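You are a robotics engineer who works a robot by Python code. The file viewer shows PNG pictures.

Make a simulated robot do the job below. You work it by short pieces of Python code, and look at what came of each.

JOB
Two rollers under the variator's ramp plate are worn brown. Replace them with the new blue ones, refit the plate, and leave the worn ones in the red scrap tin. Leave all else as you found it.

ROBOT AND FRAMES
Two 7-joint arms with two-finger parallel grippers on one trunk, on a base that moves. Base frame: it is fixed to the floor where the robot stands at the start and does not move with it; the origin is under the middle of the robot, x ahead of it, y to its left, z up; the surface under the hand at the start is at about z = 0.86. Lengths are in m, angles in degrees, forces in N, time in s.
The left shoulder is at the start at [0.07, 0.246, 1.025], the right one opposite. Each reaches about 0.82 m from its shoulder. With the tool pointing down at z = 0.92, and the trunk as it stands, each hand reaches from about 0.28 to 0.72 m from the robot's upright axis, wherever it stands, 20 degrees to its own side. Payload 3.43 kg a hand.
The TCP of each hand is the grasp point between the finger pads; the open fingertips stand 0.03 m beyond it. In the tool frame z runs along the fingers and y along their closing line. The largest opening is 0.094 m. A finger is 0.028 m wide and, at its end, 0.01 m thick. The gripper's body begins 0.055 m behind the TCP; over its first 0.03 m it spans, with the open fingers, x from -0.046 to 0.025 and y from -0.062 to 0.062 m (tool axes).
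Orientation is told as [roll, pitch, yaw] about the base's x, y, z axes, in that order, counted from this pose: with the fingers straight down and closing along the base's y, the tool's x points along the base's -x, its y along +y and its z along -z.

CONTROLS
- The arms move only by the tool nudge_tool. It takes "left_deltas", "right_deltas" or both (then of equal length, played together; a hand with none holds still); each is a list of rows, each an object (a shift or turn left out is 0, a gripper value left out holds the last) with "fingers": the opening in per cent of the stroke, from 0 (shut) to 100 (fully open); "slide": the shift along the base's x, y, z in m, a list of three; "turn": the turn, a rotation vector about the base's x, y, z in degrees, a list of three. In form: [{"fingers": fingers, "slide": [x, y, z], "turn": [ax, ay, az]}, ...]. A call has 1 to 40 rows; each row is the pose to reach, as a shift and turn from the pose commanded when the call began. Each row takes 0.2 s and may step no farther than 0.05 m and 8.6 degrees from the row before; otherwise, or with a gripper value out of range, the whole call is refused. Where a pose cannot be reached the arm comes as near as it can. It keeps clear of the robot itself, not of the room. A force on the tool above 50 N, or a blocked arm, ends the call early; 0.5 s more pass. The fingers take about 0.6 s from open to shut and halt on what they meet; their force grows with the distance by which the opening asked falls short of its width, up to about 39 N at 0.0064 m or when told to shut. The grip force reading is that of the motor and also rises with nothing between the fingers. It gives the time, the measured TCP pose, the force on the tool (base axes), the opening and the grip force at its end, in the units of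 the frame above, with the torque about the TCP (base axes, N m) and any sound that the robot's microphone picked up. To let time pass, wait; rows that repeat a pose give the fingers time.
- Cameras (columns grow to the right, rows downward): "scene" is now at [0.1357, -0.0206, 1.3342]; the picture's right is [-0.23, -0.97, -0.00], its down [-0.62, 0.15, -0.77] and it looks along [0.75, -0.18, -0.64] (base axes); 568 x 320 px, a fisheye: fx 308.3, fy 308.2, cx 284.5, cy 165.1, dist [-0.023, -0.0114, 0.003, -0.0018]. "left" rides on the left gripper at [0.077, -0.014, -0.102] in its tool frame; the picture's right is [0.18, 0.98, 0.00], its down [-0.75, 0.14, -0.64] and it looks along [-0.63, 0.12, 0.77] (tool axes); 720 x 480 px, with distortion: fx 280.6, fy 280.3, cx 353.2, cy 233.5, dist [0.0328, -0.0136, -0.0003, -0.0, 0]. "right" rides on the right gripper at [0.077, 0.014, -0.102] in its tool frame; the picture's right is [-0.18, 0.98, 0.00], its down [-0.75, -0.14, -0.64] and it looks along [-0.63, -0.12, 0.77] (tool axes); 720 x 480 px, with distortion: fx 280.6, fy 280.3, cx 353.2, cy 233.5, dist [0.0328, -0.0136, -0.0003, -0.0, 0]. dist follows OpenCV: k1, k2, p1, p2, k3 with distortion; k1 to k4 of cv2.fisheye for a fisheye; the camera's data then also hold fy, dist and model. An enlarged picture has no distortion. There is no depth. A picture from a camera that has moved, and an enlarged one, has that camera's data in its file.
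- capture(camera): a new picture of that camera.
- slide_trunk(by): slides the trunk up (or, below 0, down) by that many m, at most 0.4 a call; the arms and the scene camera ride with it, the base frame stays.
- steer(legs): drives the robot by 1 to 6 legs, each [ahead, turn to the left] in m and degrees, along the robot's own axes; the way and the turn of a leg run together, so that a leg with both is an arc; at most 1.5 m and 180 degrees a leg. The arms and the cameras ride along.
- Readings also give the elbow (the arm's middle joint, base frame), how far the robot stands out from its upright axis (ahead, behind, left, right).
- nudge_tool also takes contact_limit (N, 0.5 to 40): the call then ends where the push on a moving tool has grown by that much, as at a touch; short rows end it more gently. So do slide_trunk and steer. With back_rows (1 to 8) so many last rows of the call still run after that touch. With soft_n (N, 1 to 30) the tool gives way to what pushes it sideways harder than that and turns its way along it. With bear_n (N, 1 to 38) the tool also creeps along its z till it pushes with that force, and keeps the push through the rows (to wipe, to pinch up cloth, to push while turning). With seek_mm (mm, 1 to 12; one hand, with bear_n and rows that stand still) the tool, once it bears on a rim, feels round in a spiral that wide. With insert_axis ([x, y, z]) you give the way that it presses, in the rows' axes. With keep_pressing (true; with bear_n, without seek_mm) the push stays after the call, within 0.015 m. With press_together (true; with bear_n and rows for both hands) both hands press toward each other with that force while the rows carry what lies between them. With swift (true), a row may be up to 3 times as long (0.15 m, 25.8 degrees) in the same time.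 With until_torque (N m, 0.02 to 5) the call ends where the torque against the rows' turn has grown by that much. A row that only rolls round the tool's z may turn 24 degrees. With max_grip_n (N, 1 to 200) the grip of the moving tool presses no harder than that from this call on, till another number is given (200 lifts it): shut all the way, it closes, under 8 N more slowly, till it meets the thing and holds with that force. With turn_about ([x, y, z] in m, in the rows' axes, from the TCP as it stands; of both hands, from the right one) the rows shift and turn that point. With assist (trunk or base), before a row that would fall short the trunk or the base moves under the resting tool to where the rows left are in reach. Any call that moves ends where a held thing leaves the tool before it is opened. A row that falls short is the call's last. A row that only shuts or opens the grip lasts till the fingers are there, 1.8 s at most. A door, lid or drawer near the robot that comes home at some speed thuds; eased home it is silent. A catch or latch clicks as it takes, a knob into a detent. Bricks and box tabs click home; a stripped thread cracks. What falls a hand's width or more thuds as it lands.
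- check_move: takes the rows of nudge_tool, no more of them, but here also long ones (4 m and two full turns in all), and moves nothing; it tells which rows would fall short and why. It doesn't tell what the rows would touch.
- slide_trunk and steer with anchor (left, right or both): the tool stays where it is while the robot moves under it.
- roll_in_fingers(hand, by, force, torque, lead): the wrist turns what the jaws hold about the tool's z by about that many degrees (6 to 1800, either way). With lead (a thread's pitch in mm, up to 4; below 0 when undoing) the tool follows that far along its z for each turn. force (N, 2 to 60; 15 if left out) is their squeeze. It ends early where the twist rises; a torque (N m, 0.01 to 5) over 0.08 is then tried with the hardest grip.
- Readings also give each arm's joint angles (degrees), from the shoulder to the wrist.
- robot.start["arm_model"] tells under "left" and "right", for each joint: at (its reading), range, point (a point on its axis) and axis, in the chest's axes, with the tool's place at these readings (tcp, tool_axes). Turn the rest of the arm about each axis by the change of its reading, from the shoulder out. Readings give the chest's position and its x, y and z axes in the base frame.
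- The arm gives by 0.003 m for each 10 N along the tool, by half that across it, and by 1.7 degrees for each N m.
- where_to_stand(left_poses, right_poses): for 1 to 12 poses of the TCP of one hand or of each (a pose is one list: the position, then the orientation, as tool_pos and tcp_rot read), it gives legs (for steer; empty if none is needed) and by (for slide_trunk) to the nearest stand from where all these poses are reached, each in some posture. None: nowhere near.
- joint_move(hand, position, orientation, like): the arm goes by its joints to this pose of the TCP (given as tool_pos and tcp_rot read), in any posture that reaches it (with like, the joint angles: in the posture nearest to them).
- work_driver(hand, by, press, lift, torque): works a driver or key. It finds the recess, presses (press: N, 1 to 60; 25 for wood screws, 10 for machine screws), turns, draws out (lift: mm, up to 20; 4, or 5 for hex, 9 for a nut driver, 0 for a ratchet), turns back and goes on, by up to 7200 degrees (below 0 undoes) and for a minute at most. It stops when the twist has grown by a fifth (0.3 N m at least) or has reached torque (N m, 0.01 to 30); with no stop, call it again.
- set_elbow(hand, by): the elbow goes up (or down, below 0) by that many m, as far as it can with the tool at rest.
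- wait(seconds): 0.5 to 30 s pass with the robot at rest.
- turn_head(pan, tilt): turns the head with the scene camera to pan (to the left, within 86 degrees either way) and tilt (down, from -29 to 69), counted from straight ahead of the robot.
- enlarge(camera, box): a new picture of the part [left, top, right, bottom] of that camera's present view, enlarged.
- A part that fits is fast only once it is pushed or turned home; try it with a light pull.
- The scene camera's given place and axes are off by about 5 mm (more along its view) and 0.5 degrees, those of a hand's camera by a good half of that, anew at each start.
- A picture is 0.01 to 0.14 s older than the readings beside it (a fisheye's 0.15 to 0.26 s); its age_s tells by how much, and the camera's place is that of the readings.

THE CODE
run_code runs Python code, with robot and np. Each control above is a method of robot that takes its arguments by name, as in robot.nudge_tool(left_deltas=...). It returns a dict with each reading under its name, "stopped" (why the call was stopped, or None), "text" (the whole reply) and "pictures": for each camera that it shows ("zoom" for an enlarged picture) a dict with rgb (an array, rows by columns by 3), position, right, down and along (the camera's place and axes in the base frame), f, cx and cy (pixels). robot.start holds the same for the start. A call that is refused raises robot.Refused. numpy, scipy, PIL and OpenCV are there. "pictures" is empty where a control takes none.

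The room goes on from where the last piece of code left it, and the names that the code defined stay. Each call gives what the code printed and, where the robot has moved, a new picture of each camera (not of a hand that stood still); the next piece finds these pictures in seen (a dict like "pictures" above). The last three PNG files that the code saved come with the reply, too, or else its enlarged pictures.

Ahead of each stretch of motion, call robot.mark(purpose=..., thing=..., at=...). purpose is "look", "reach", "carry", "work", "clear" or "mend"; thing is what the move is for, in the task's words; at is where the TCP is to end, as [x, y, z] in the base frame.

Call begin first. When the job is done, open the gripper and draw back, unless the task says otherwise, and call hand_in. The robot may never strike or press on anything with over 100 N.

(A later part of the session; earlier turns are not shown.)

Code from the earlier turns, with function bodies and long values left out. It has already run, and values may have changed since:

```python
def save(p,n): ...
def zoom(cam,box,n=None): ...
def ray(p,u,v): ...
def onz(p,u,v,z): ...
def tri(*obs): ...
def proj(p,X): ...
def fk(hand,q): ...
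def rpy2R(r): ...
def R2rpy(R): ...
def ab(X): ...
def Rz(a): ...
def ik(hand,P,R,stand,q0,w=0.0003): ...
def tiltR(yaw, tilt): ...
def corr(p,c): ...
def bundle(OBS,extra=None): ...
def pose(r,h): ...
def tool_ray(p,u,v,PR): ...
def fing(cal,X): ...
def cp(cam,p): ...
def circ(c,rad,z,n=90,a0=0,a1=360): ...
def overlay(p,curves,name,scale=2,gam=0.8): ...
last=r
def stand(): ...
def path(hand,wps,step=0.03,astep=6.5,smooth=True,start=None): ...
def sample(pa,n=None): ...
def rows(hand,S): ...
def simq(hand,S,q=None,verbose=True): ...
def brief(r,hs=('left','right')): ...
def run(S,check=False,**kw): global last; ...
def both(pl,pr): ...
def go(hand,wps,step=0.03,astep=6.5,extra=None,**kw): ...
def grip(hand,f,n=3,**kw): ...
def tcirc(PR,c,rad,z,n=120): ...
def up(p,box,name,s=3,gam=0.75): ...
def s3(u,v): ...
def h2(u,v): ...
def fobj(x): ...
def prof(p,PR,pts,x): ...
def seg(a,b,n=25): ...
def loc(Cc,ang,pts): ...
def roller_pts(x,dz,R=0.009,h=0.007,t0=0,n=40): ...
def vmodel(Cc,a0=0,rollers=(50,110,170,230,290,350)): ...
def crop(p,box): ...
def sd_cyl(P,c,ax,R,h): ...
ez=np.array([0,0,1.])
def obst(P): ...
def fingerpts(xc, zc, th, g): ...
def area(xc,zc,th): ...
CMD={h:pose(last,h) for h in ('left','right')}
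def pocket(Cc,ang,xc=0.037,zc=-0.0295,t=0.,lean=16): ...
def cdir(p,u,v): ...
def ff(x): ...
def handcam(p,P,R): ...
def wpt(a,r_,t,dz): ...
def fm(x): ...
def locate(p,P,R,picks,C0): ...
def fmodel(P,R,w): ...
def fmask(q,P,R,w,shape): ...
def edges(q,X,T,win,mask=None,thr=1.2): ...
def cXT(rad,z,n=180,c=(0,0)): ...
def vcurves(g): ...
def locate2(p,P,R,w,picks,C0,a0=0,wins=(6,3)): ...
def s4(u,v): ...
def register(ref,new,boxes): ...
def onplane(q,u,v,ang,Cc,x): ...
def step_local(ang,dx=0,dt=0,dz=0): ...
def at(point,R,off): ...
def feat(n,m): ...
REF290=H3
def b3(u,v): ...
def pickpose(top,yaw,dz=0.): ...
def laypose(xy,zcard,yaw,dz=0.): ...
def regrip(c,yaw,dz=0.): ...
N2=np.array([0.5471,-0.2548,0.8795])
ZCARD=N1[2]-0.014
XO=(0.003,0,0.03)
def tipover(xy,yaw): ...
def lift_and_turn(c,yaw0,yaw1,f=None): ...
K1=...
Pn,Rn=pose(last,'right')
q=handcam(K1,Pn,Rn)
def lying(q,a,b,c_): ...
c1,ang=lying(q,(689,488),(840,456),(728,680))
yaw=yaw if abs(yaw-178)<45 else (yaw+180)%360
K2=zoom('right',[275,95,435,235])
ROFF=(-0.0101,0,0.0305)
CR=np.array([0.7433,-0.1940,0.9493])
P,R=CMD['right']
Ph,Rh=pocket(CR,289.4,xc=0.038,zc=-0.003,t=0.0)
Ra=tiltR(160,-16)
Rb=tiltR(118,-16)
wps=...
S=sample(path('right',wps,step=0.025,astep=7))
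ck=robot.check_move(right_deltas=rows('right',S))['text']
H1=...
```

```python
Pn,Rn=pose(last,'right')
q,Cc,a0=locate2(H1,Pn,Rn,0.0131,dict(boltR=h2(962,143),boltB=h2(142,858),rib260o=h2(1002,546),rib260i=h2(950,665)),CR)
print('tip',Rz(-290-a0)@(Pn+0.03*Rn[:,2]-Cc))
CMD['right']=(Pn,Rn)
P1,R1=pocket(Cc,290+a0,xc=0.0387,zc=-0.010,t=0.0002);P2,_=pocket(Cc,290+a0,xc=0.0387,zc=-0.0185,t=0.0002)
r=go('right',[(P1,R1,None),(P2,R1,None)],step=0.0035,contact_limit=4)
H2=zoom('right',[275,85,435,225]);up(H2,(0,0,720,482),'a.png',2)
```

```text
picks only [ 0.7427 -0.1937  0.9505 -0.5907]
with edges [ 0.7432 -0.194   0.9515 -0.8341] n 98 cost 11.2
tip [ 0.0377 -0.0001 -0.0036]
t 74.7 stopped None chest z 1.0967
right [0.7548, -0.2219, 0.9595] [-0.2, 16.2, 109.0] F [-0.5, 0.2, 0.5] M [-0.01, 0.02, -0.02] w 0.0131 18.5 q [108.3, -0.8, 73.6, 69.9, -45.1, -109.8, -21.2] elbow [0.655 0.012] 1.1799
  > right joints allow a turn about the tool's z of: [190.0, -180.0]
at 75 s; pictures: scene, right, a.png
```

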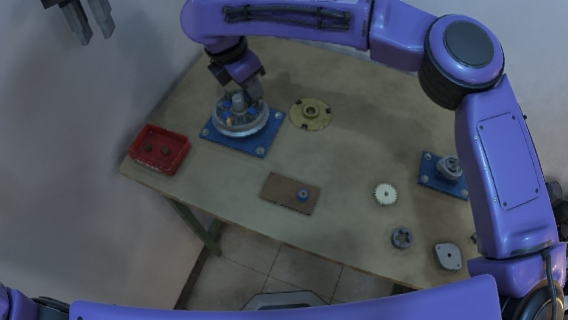

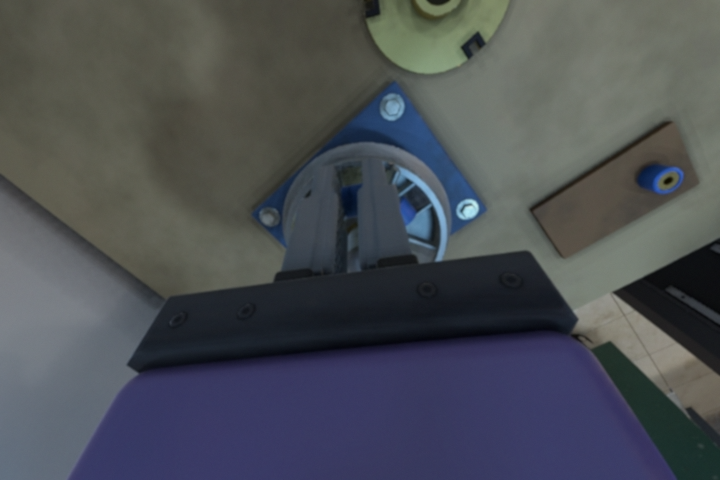

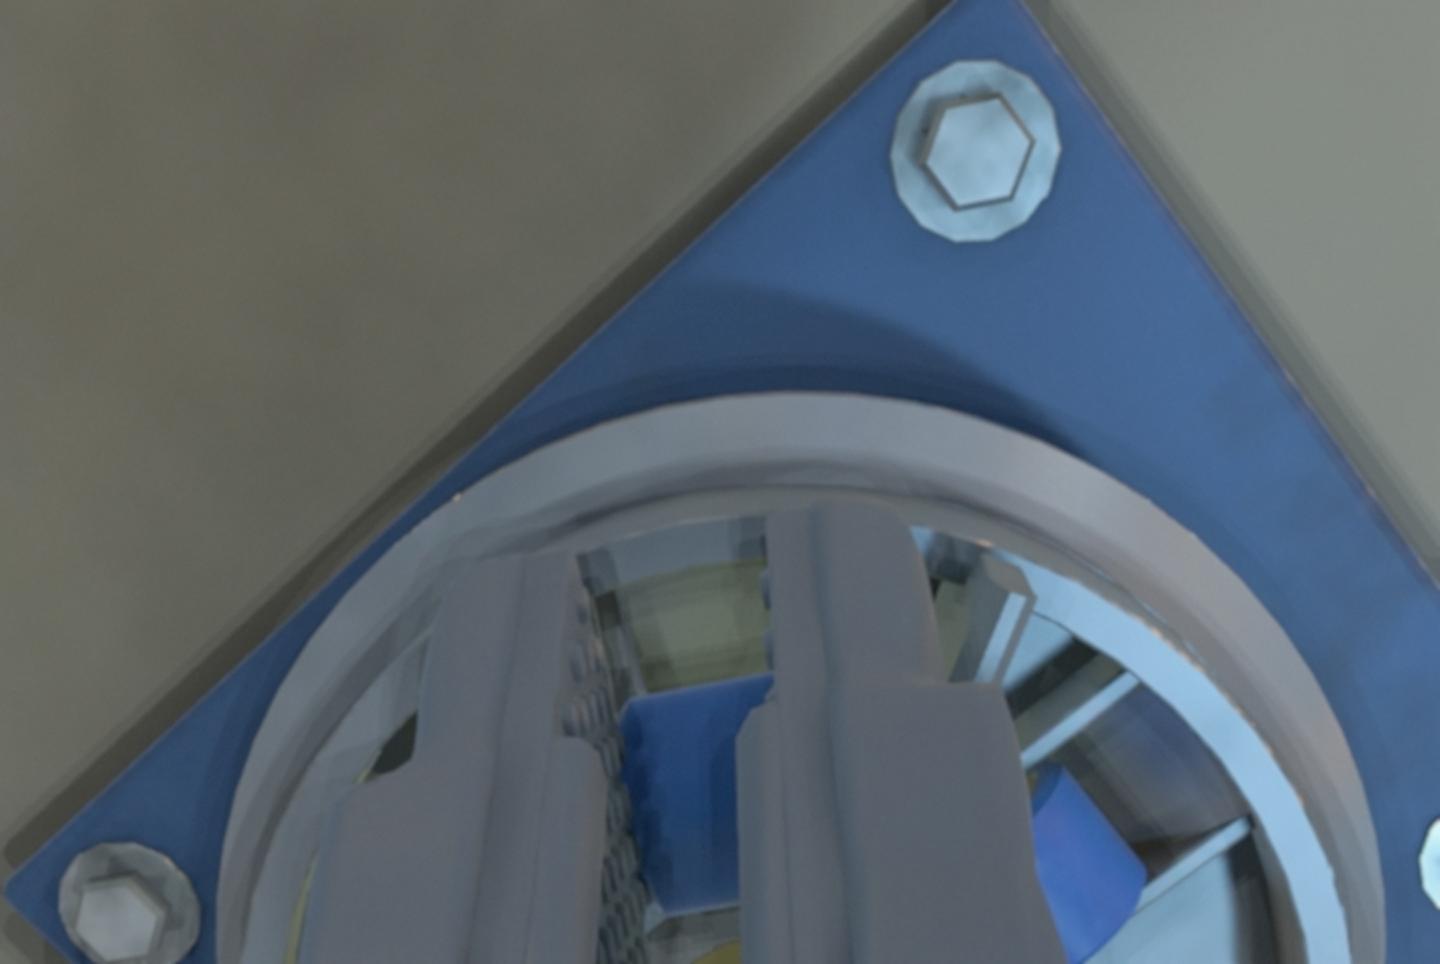

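```python
Pn,Rn=pose(last,'right')
q,Cc,a0=locate2(H2,Pn,Rn,0.0131,dict(boltR=h2(979,152),boltB=h2(116,919),rib260o=h2(1024,595)),Cc)
tip=Rz(-290-a0)@(Pn+0.03*Rn[:,2]-Cc);print('tip',tip)
d=np.array([0.0386,0.0002,-0.0305])-tip;print('delta',d)
P,R=CMD['right']
if abs(d[0])<0.002 and abs(d[1])<0.002:
    r=go('right',[(P+step_local(290,d[0],d[1],-0.0012),R,None,0.001),(P+step_local(290,*d),R,None)],step=0.0015,contact_limit=3.5)
    H2=zoom('right',[275,85,435,225]);up(H2,(0,0,720,482),'a.png',2);HS=zoom('scene',[212,80,270,138]);up(HS,(280,140,480,360),'b.png',4,0.6)
```

```text
picks only [ 0.7444 -0.193   0.9493 -0.4235]
with edges [ 0.7445 -0.1933  0.9497 -0.4762] n 75 cost 7.2
tip [ 0.0388  0.0002 -0.019 ]
delta [-0.0002  0.     -0.0115]
t 76.3 stopped stopped in row 6 (right hand): the force on the tool changed by as much as was asked; the commanded pose now lies on the row's line, as far along as the tool got chest z 1.0994
right [0.7525, -0.2227, 0.9545] [-0.2, 16.2, 109.1] F [1.2, -0.1, 0.2] M [0.01, 0.0, -0.01] w 0.0131 18.8 q [106.6, -0.2, 74.8, 70.4, -46.8, -110.5, -20.4] elbow [0.661 0.011] 1.175
  > right joints allow a turn about the tool's z of: [190.0, -180.0]
  > stopped in row 6 (right hand): the force on the tool changed by as much as was asked; the commanded pose now lies on the row's line, as far along as the tool got
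at 76 s; pictures: scene, right, a.png, b.png
```

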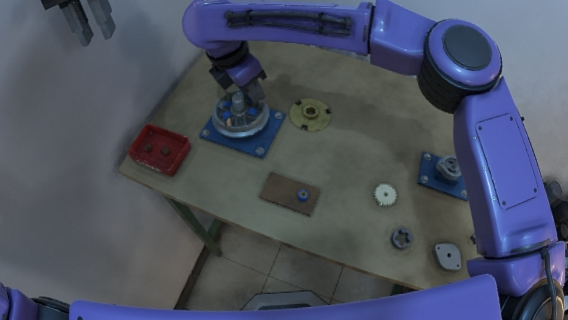

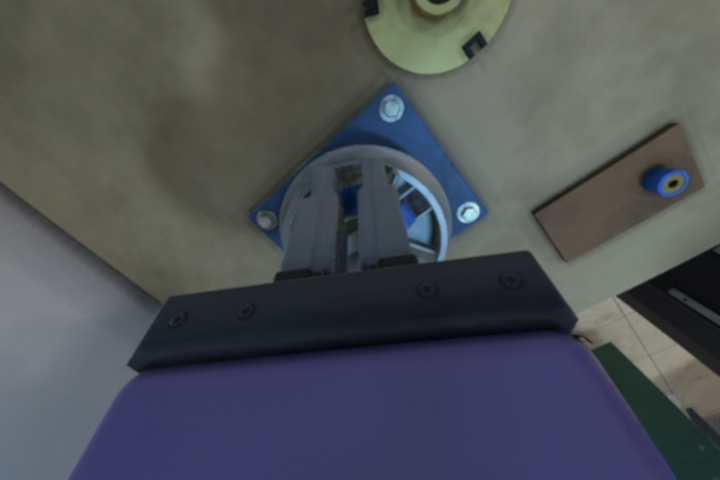

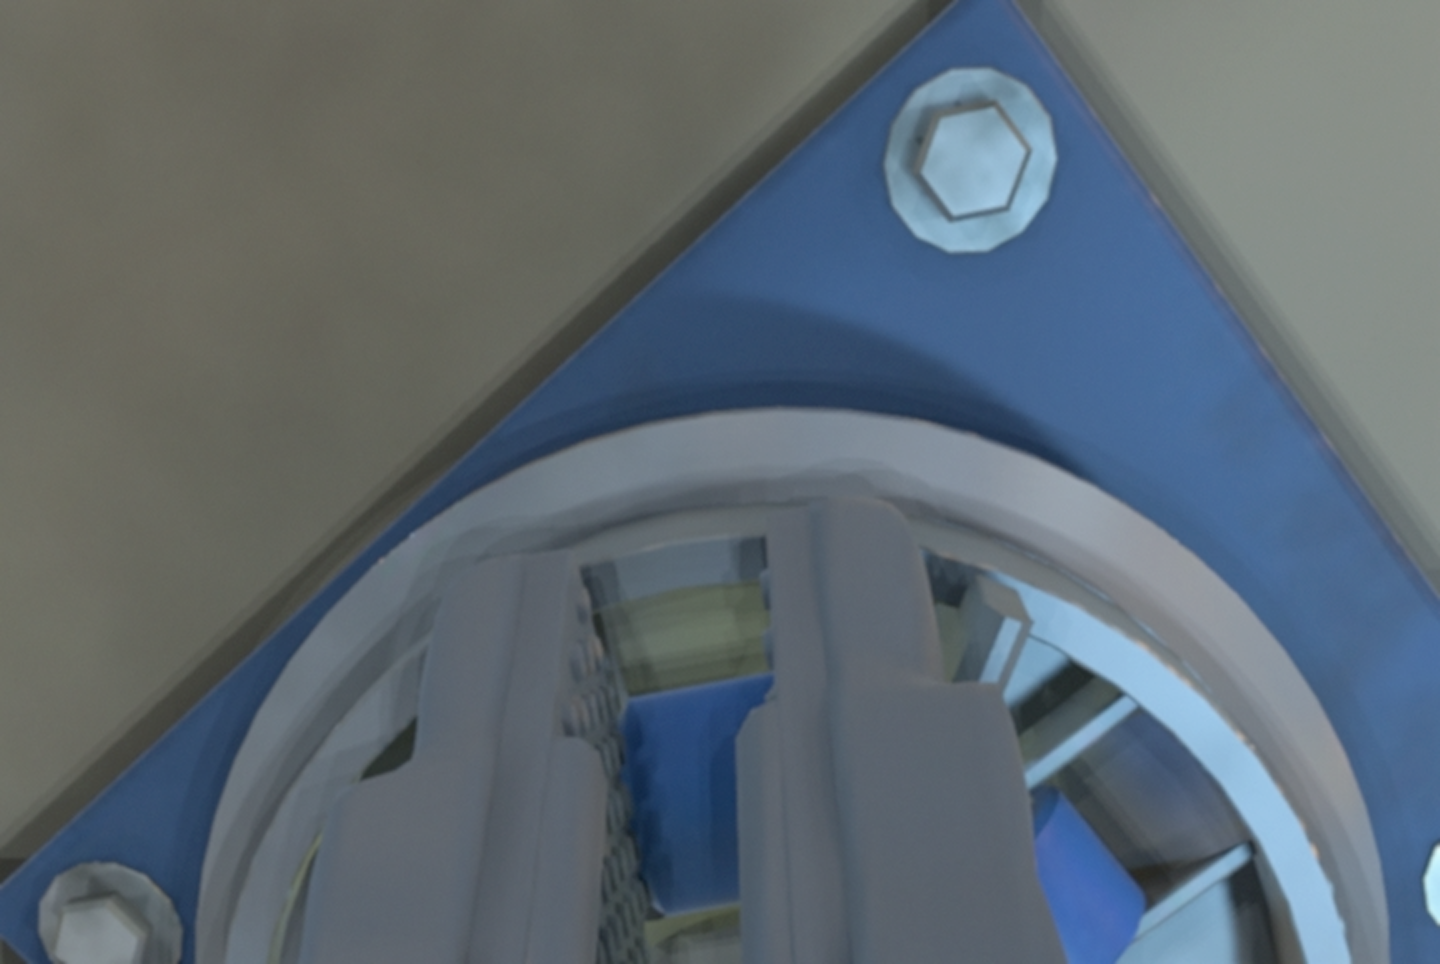

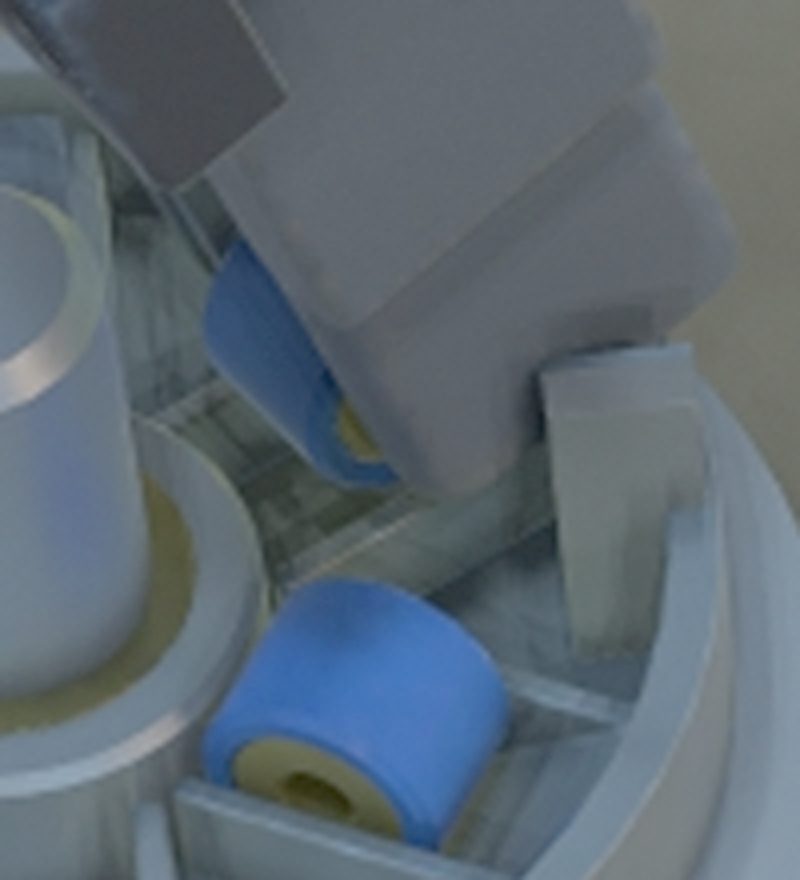

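```python
Pn,Rn=pose(last,'right')
q,Cc,a0=locate2(H2,Pn,Rn,0.0131,dict(boltR=h2(974,161),boltB=h2(96,937),rib260o=h2(1023,620)),Cc)
tip=Rz(-290-a0)@(Pn+0.03*Rn[:,2]-Cc);print('tip',tip)
overlay(q,vmodel(Cc,a0,rollers=(230,350))+[fmodel(Pn,Rn,0.0131)],'a.png',2)
q2,C2,a2=locate2(REF290,Pn,Rn,0.0131,dict(boltR=(496,76),boltB=(43,465),rib260o=(519,311)),Cc)
print('tip when the worn one was pinched',Rz(-290-a2)@(Pn+0.03*Rn[:,2]-C2))
```

```text
picks only [ 0.7427 -0.193   0.9491 -0.4815]
with edges [ 0.7428 -0.1932  0.9498 -0.573 ] n 75 cost 8.4
tip [ 0.0394 -0.0006 -0.0241]
picks only [ 0.7425 -0.1939  0.9523 -1.182 ]
with edges [ 0.7427 -0.194   0.9539 -1.2235] n 75 cost 11.8
tip when the worn one was pinched [ 0.0387  0.0002 -0.0282]
at 76 s; pictures: a.png
```

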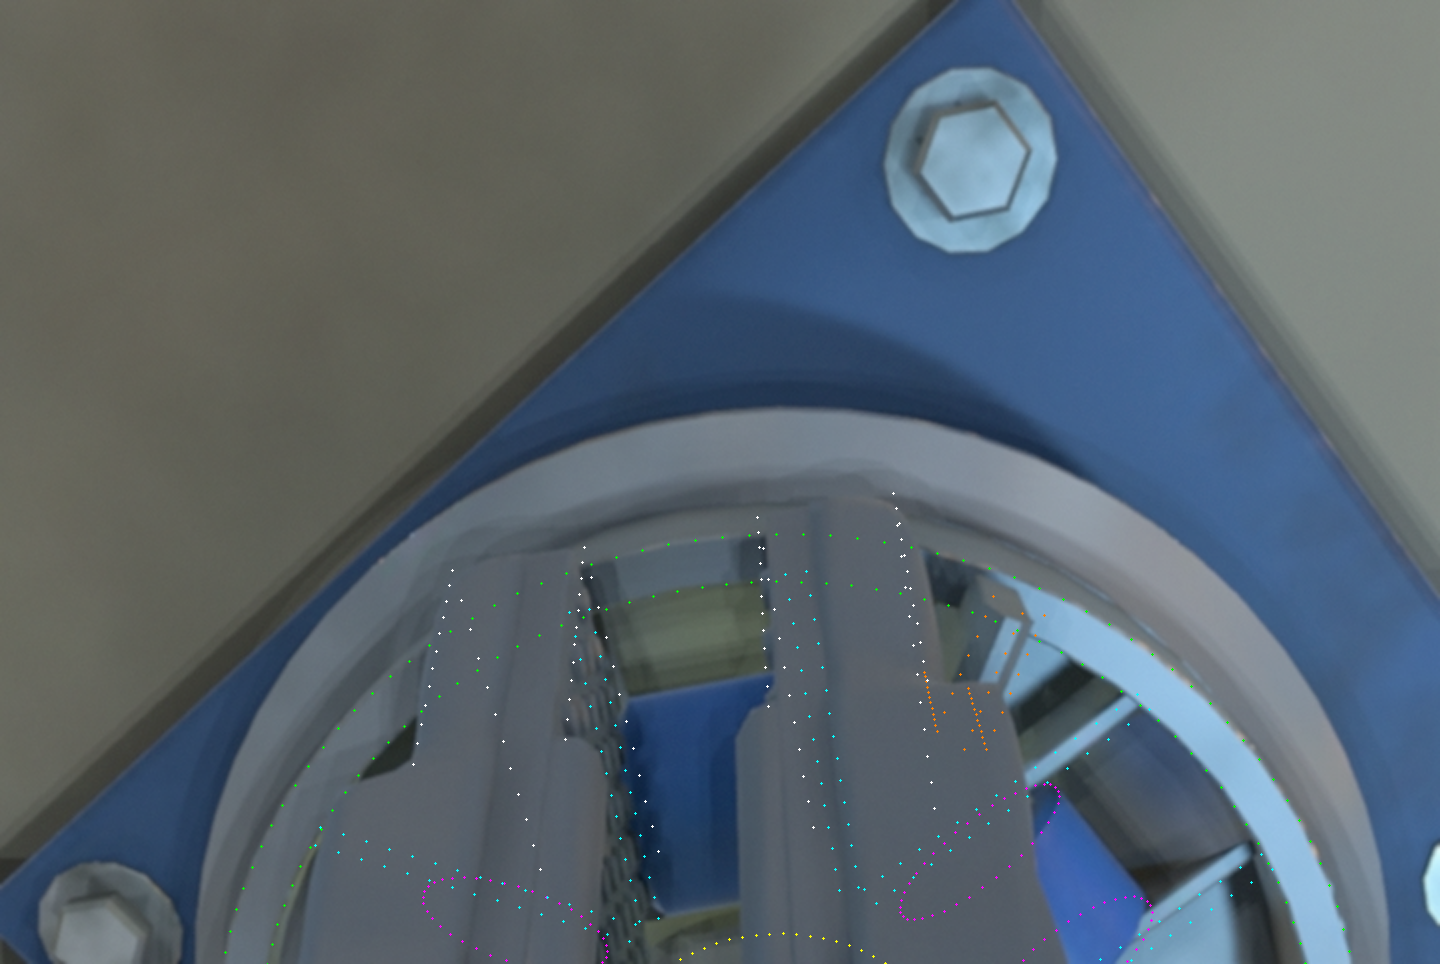

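```python
P,R=CMD['right']
r=go('right',[(P+step_local(290,-0.0005,0.0009,0),R,None,0.0008),(P+step_local(290,-0.0006,0.0009,-0.0065),R,None)],step=0.0013,contact_limit=4)
H2=zoom('right',[275,85,435,225]);up(H2,(0,0,720,482),'a.png',2);HS=zoom('scene',[212,80,270,138]);up(HS,(280,140,480,360),'b.png',4,0.6)
```

```text
t 78.0 stopped None chest z 1.0994
right [0.754, -0.2223, 0.9483] [-0.2, 16.2, 109.0] F [0.6, -0.4, -0.1] M [0.02, 0.02, -0.01] w 0.0131 18.6 q [106.1, -0.6, 74.4, 70.1, -47.4, -109.7, -20.6] elbow [0.66  0.012] 1.1709
  > right joints allow a turn about the tool's z of: [190.0, -180.0]
at 78 s; pictures: scene, right, a.png, b.png
```

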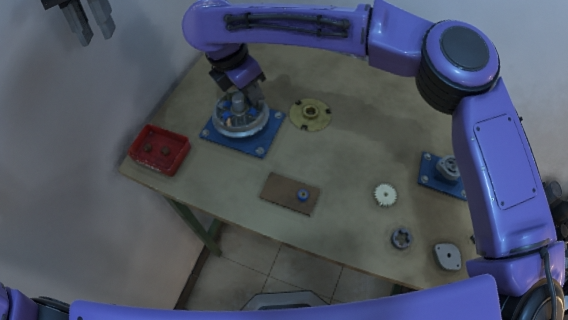

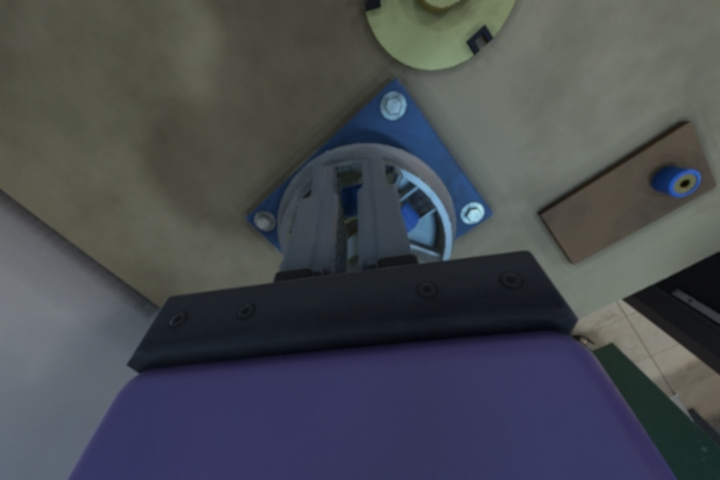

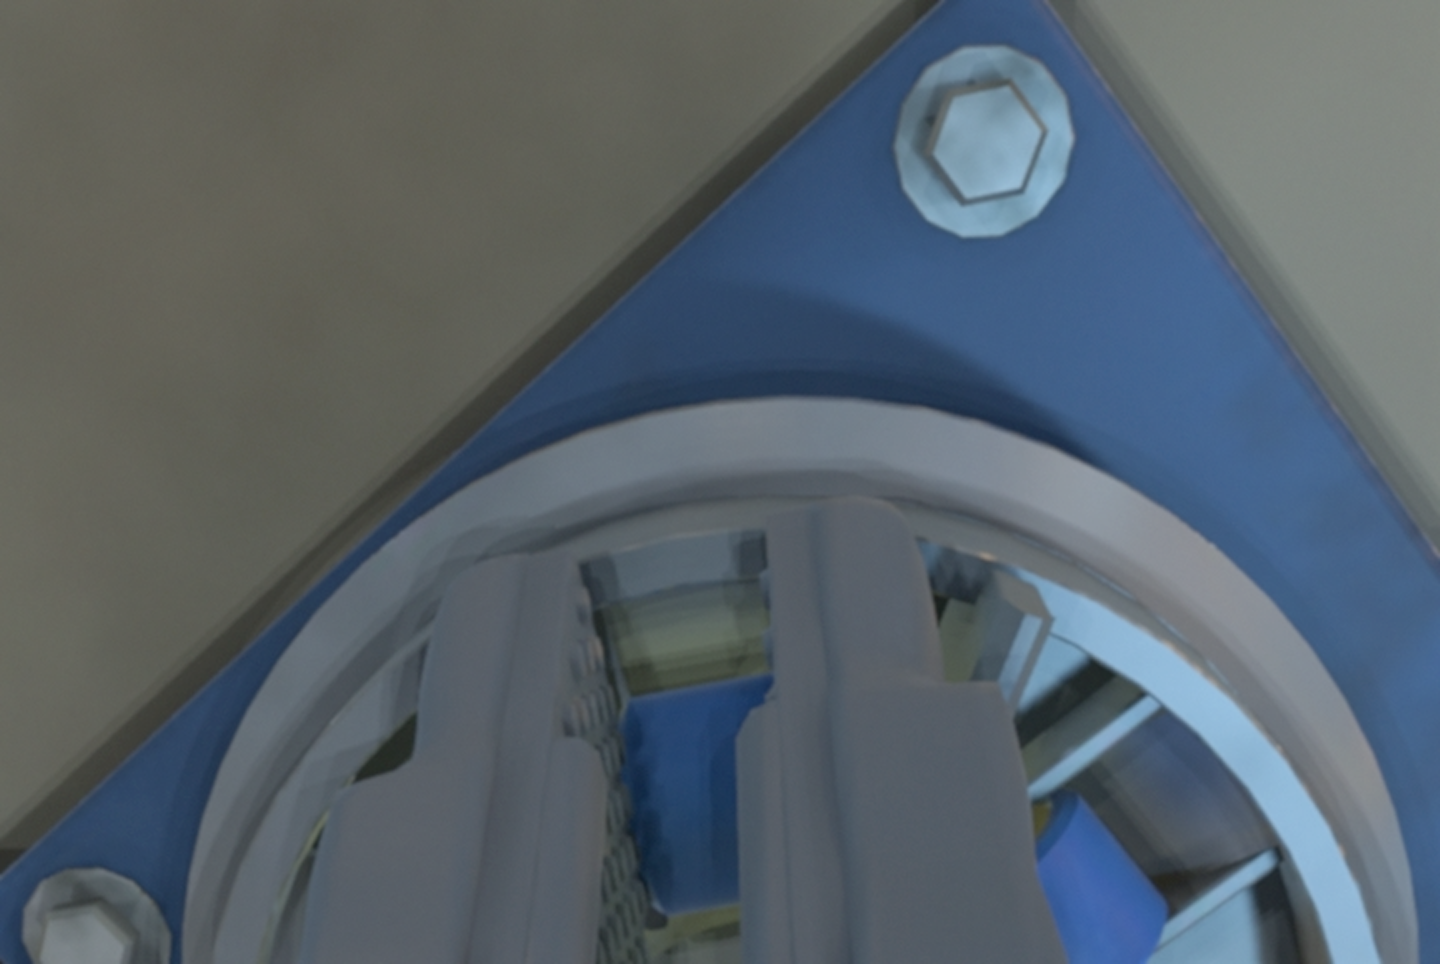

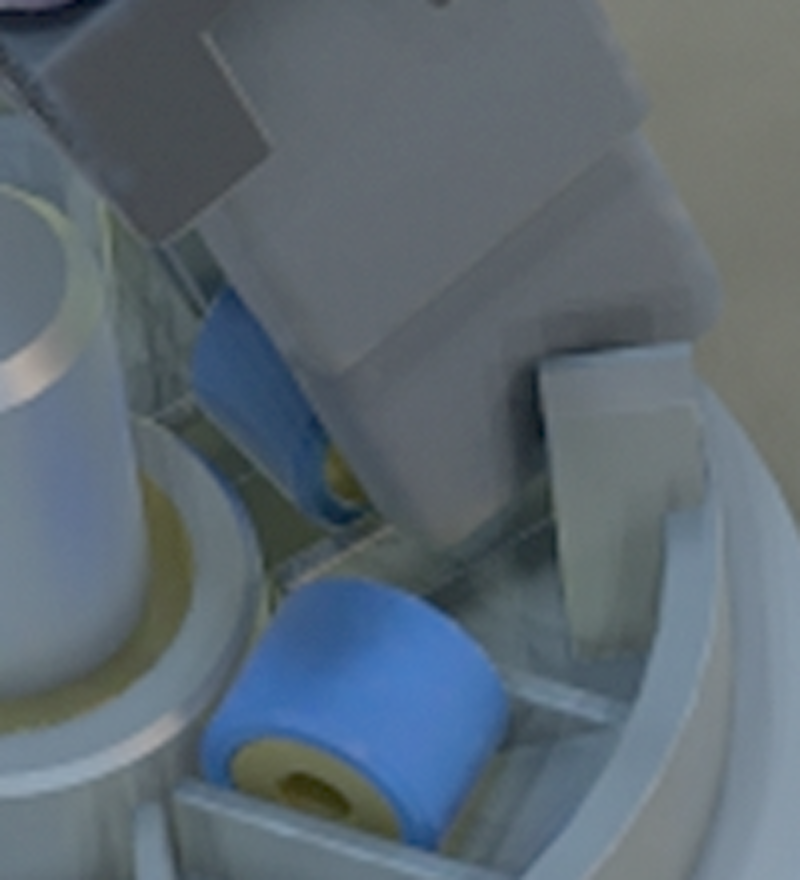

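```python
P,R=CMD['right'];robot.mark(purpose='clear',thing='new blue roller',at=[float(x) for x in P+[0,0,0.035]])
r=run({'right':[(P+step_local(290,0,0.0005,0),R,18),(P+step_local(290,0,0.0011,0),R,18),(P+step_local(290,0,0.0011,0),R,18)]})
H2=zoom('right',[275,85,435,225]);up(H2,(0,0,720,482),'a.png',2);HS=zoom('scene',[212,80,270,138]);up(HS,(280,140,480,360),'b.png',4,0.6)
```

```text
t 78.9 stopped None chest z 1.0995
right [0.7563, -0.221, 0.9484] [-0.1, 16.2, 109.1] F [-1.0, -0.3, 1.0] M [-0.02, 0.04, 0.03] w 0.0172 0.0 q [106.0, -1.0, 74.3, 69.3, -47.3, -109.8, -21.0] elbow [0.657 0.013] 1.17
  > right joints allow a turn about the tool's z of: [190.0, -180.0]
at 79 s; pictures: scene, right, a.png, b.png
```

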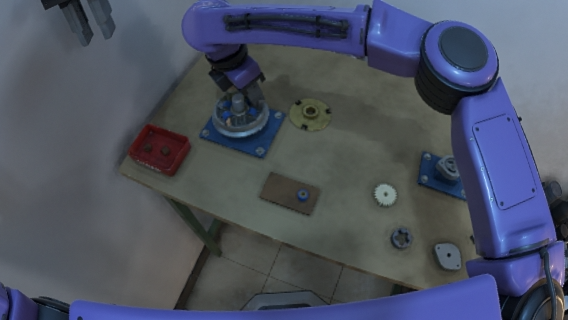

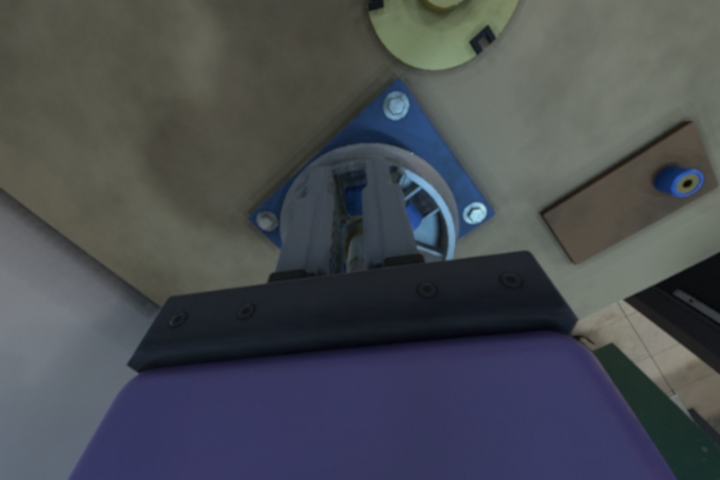

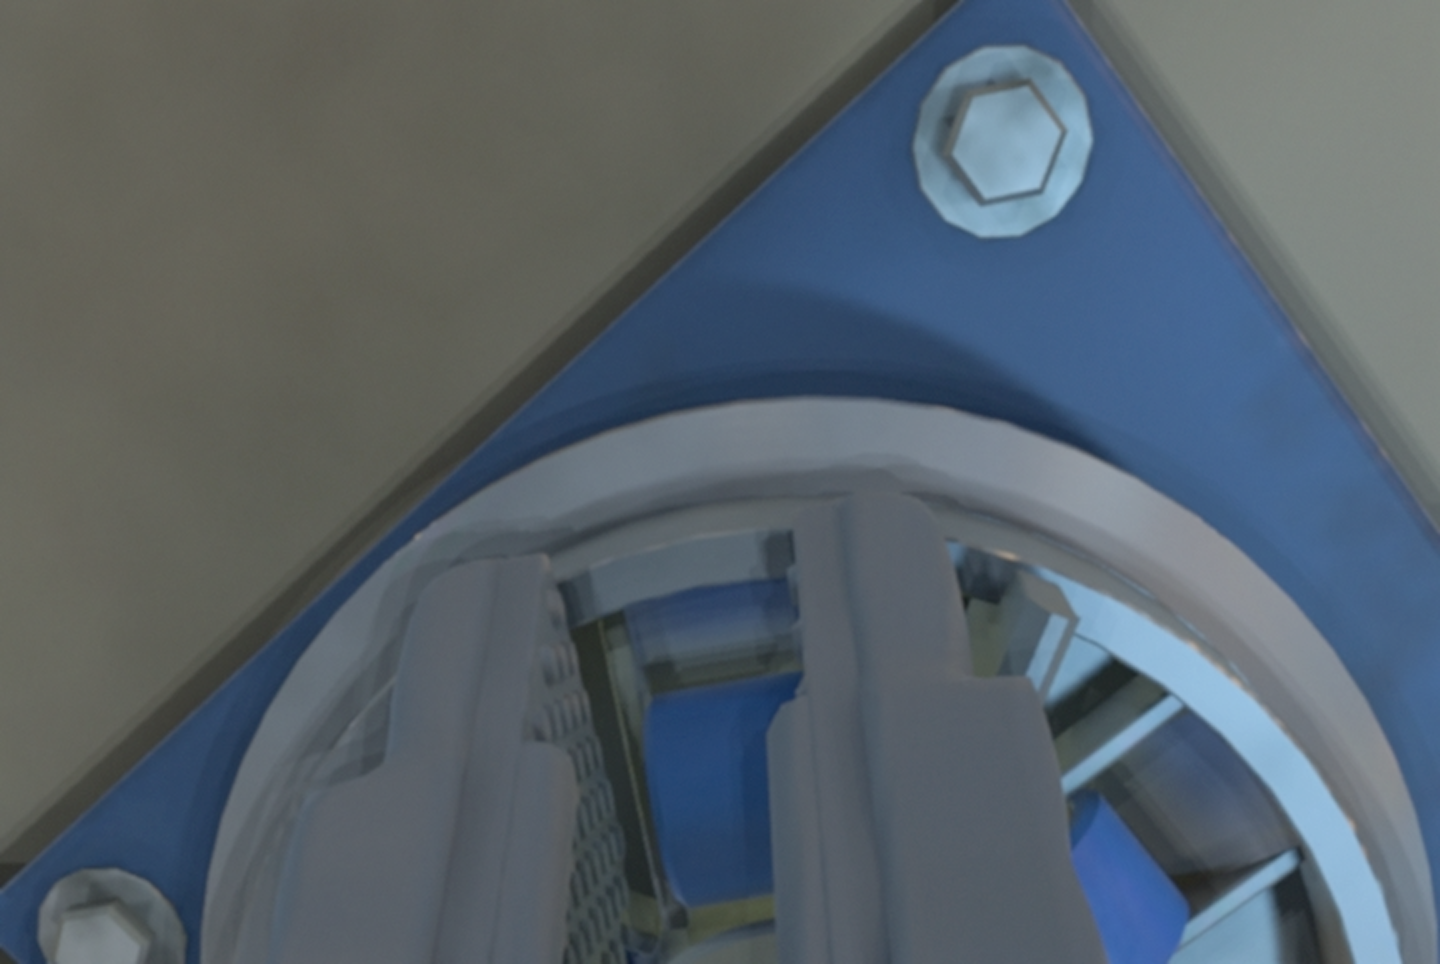

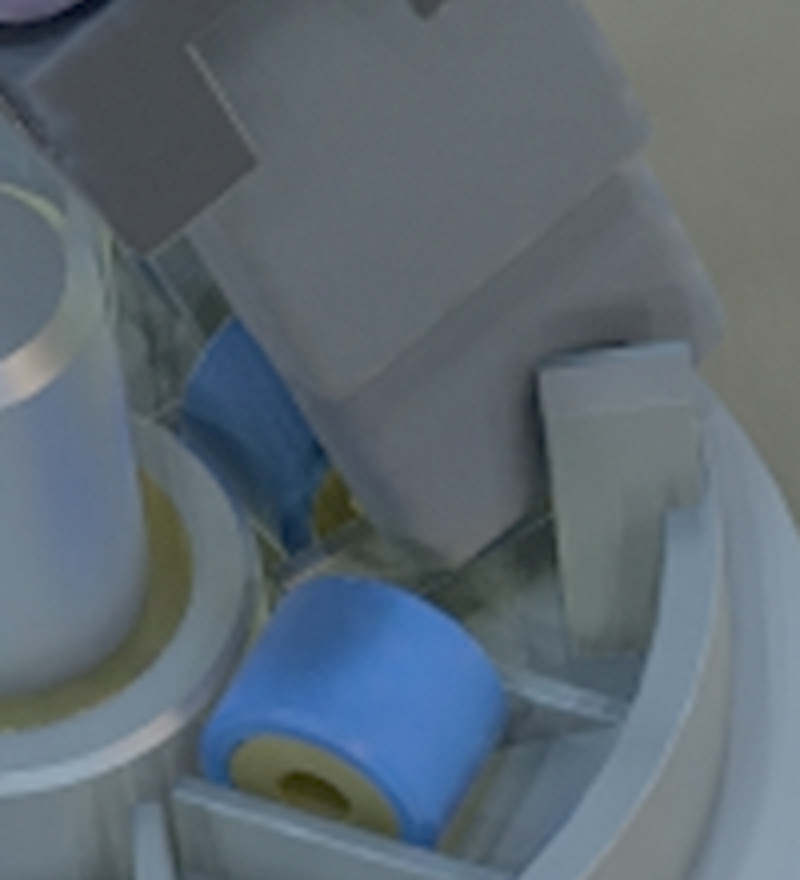

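```python
P,R=CMD['right']
Ph,Rh=pickpose(N2,96,0.018);Ra=tiltR(106,-17)
wps=[(P+[0,0,0.008],R,None,0.004),(P+[0,0,0.028],R,None,0.01),(P+[-0.04,-0.012,0.042],Ra,None),(Ph+[0.05,0,0.05],Rh,28),(Ph+[0,0,0.012],Rh,28),(Ph,Rh,28,0.012)]
S=sample(path('right',wps));simq('right',S)
S=[(p_,r_,None if f is None else 28) for p_,r_,f in S]
ck=robot.check_move(right_deltas=rows('right',S))['text'];print(ck,len(S))
robot.mark(purpose='reach',thing='new blue roller',at=[float(x) for x in pickpose(N2,96)[0]])
if ck.startswith('every'):
    r=run({'right':S})
    K1=zoom('right',[255,95,455,295]);up(K1,(0,0,720,482),'a.png',2);robot.capture(camera='left');LL=zoom('left',[160,10,270,130],'b.png')
```

```text
right q [ 121.   12.   68.  120.  -44. -100.   18.] elbow [ 0.662 -0.06 ] 1.236 max b 0.012 err 0.0
every row is in reach 13
t 81.9 stopped None chest z 1.0984
right [0.5463, -0.2414, 0.9178] [0.1, 19.9, 95.7] F [0.1, -0.3, 0.1] M [-0.01, 0.04, 0.01] w 0.0261 0.0 q [121.6, 12.0, 67.2, 119.7, -42.8, -99.1, 17.2] elbow [ 0.664 -0.055] 1.2388
  > right joints allow a turn about the tool's z of: [190.0, -230.0]
at 82 s; pictures: scene, right, a.png, b.png
```

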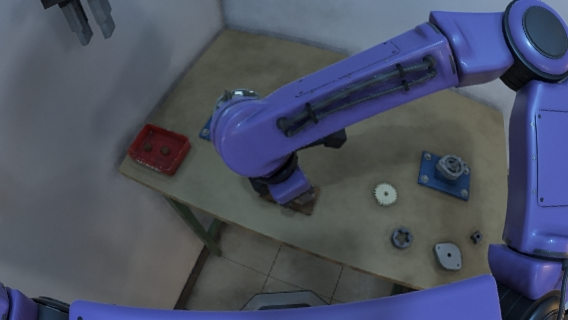

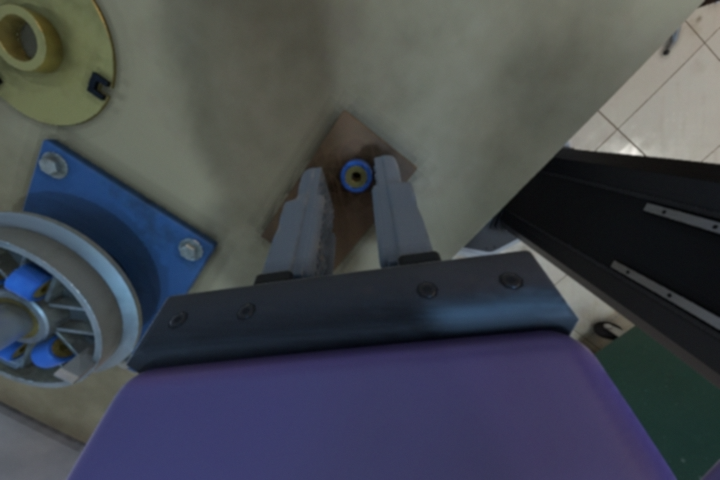

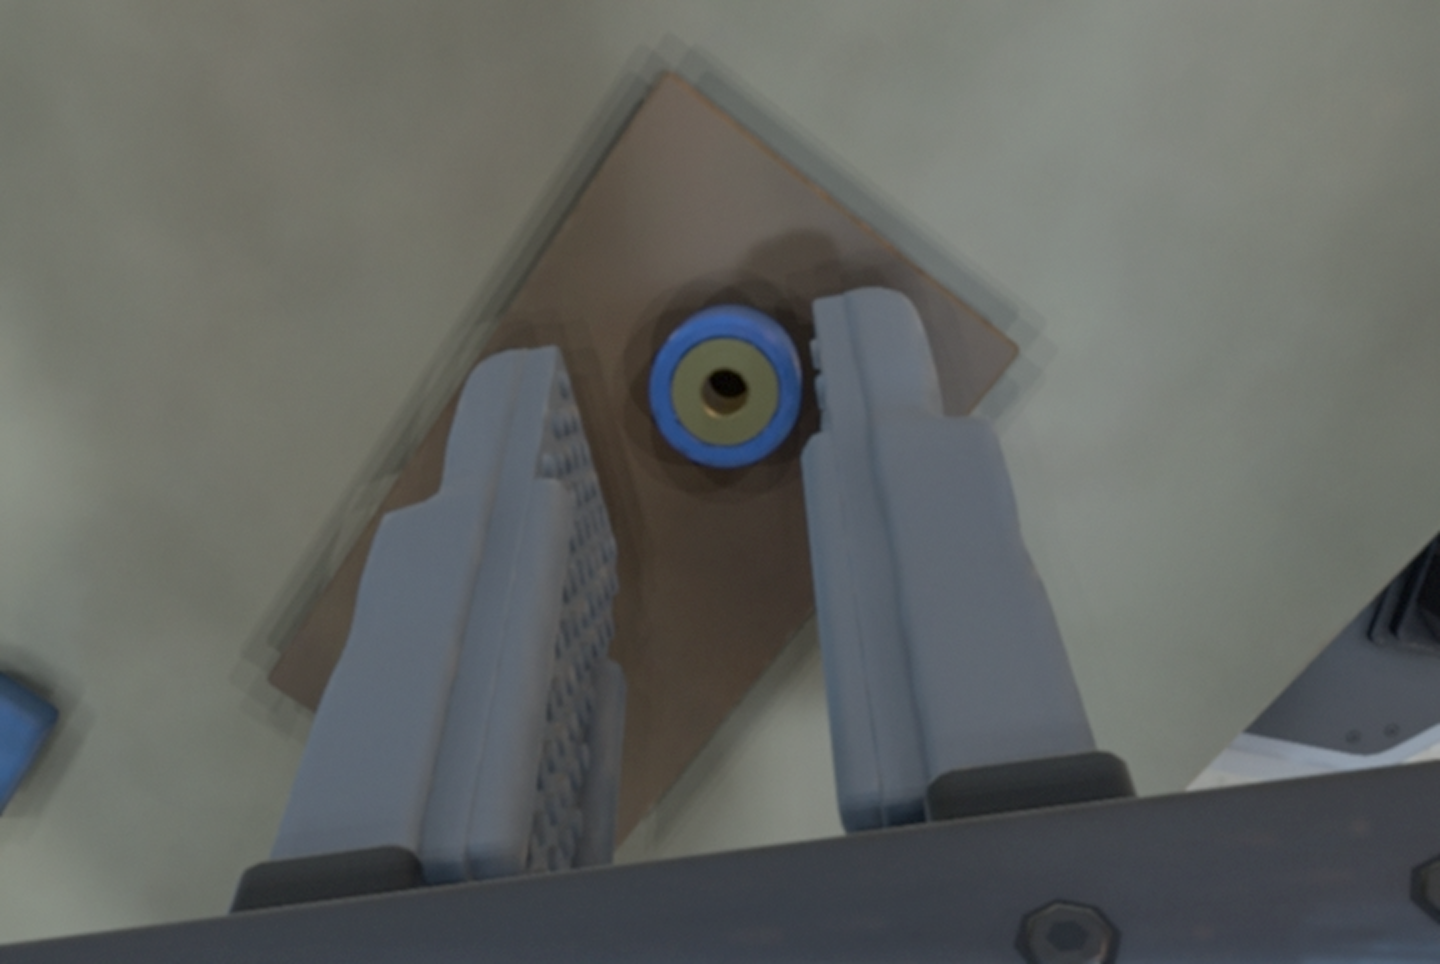

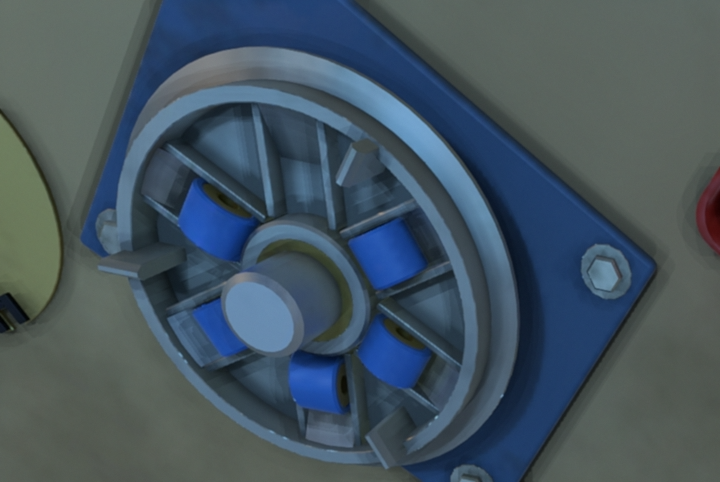

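```python
Pn,Rn=pose(last,'right');q=handcam(K1,Pn,Rn)
for z in (-0.002,0,0.002):
    A,B,D=[onz(q,*h2(*p),ZCARD+z) for p in ((669,72),(1019,349),(267,680))];print(z,np.linalg.norm(A-B),np.linalg.norm(A-D))
N2=onz(q,*h2(726,392),ZCARD+0.014);print(N2)
CMD['right']=(Pn,Rn);P,R=pickpose(N2,96)
r=go('right',[(P+[0,0,0.008],R,None,0.004),(P,R,None)],step=0.0025,contact_limit=3)
r=grip('right',0,n=2,max_grip_n=25)
K2=zoom('right',[275,85,435,225],'a.png')
```

```text
-0.002 0.05509198824771639 0.09921991204128675
0 0.05447490329635776 0.09810855054312316
0.002 0.0538578183449993 0.0969971890449594
[ 0.5456 -0.2549  0.8795]
t 83.5 stopped None chest z 1.0984
right [0.5444, -0.2423, 0.901] [0.1, 19.9, 96.2] F [-0.5, 0.5, 0.2] M [0.01, -0.01, 0.02] w 0.0261 0.1 q [119.8, 11.4, 65.6, 120.2, -46.1, -96.9, 17.3] elbow [ 0.664 -0.053] 1.2319
  > right joints allow a turn about the tool's z of: [180.0, -230.0]
t 84.6 stopped None chest z 1.0994
right [0.5448, -0.2421, 0.901] [0.1, 19.9, 96.2] F [-0.9, 0.8, -0.2] M [0.03, 0.0, 0.0] w 0.0166 22.3 q [118.9, 11.6, 66.0, 120.1, -46.5, -97.8, 17.9] elbow [ 0.667 -0.057] 1.2272
  > right joints allow a turn about the tool's z of: [180.0, -230.0]
at 85 s; pictures: scene, right, a.png
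```

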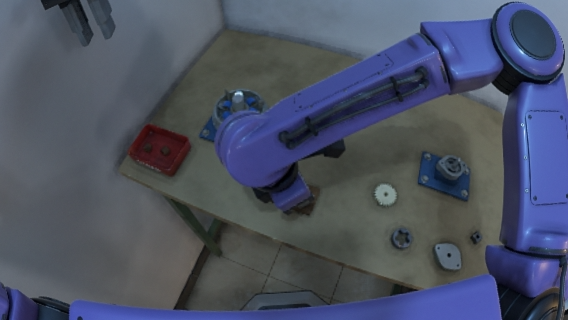

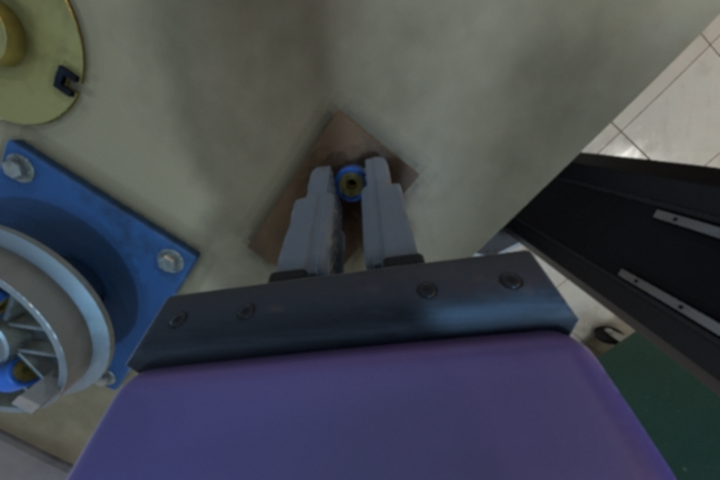

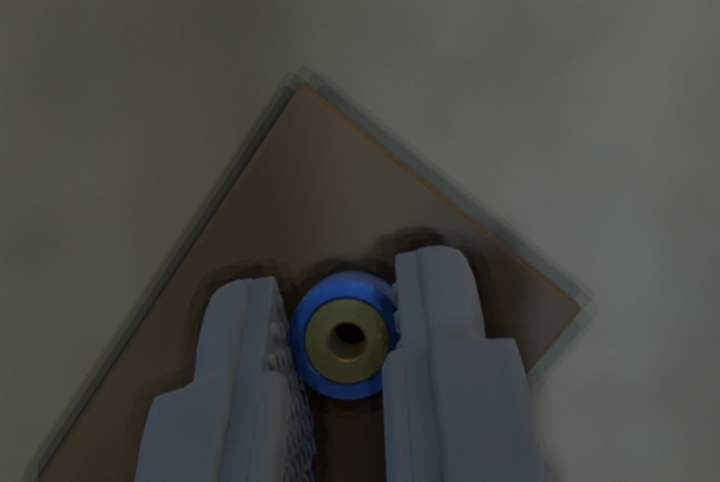

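```python
LAY=np.array([0.572,-0.221])
S=tipover(LAY,94);S[-1]=(S[-1][0]+[0,0,-0.002],S[-1][1],None)
simq('right',S);ck=robot.check_move(right_deltas=rows('right',S+[(*laypose(LAY,ZCARD,94),None)]))['text'];print(ck)
robot.mark(purpose='carry',thing='new blue roller',at=[float(x) for x in laypose(LAY,ZCARD,94)[0]])
if ck.startswith('every'):
    r=run({'right':S})
    if not r['stopped']:
        P,R=CMD['right']
        r=go('right',[(P+[0,0,-0.004],R,None,0.003),(P+[0,0,-0.0115],R,None)],step=0.0015,contact_limit=2.5)
        xh=(np.array(r['right_tool_pos'])+rpy2R(r['right_tcp_rot'])@XO)[2]-ZCARD;print('X height',xh)
        K3=zoom('right',[275,85,435,225],'a.png')
        if xh<0.0125:
            robot.mark(purpose='clear',thing='new blue roller',at=[float(x) for x in CMD['right'][0]])
            P,R=CMD['right'];r=run({'right':[(P,R,22),(P,R,26),(P,R,26)]})
            K4=zoom('right',[275,85,435,225],'b.png');KS=zoom('scene',[252,160,308,216],'c.png')
```

```text
right q [ 79.  55.  88. 121. -42. -58. -45.] elbow [ 0.682 -0.255] 1.063 max b -0.055 err 0.0
every row is in reach
t 87.9 stopped None chest z 1.0989
right [0.575, -0.2435, 0.9057] [-0.6, -51.9, 94.4] F [-0.1, 0.2, -0.5] M [0.0, 0.0, 0.0] w 0.0166 22.3 q [79.8, 54.8, 87.9, 120.8, -41.3, -58.2, -45.6] elbow [ 0.683 -0.255] 1.0614
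  > right joints allow a turn about the tool's z of: [300.0, -150.0]
t 90.1 stopped stopped in row 7 (right hand): the force on the tool changed by as much as was asked; the commanded pose now lies on the row's line, as far along as the tool got chest z 1.0989
right [0.5737, -0.2447, 0.8952] [-0.5, -51.9, 94.3] F [0.3, 0.3, 0.7] M [0.03, 0.01, 0.0] w 0.0166 23.0 q [78.8, 54.7, 87.1, 120.5, -42.0, -57.3, -46.9] elbow [ 0.68  -0.255] 1.0574
  > right joints allow a turn about the tool's z of: [300.0, -150.0]
  > stopped in row 7 (right hand): the force on the tool changed by as much as was asked; the commanded pose now lies on the row's line, as far along as the tool got
X height 0.008828823524956286
t 91.0 stopped None chest z 1.0989
right [0.5739, -0.2448, 0.8948] [-0.4, -52.0, 94.4] F [-0.7, 0.2, -0.1] M [0.03, -0.02, 0.0] w 0.0248 0.0 q [78.8, 54.7, 87.1, 120.4, -42.0, -57.3, -47.0] elbow [ 0.68  -0.255] 1.0574
  > right joints allow a turn about the tool's z of: [300.0, -150.0]
at 91 s; pictures: scene, right, a.png, b.png, c.png
```

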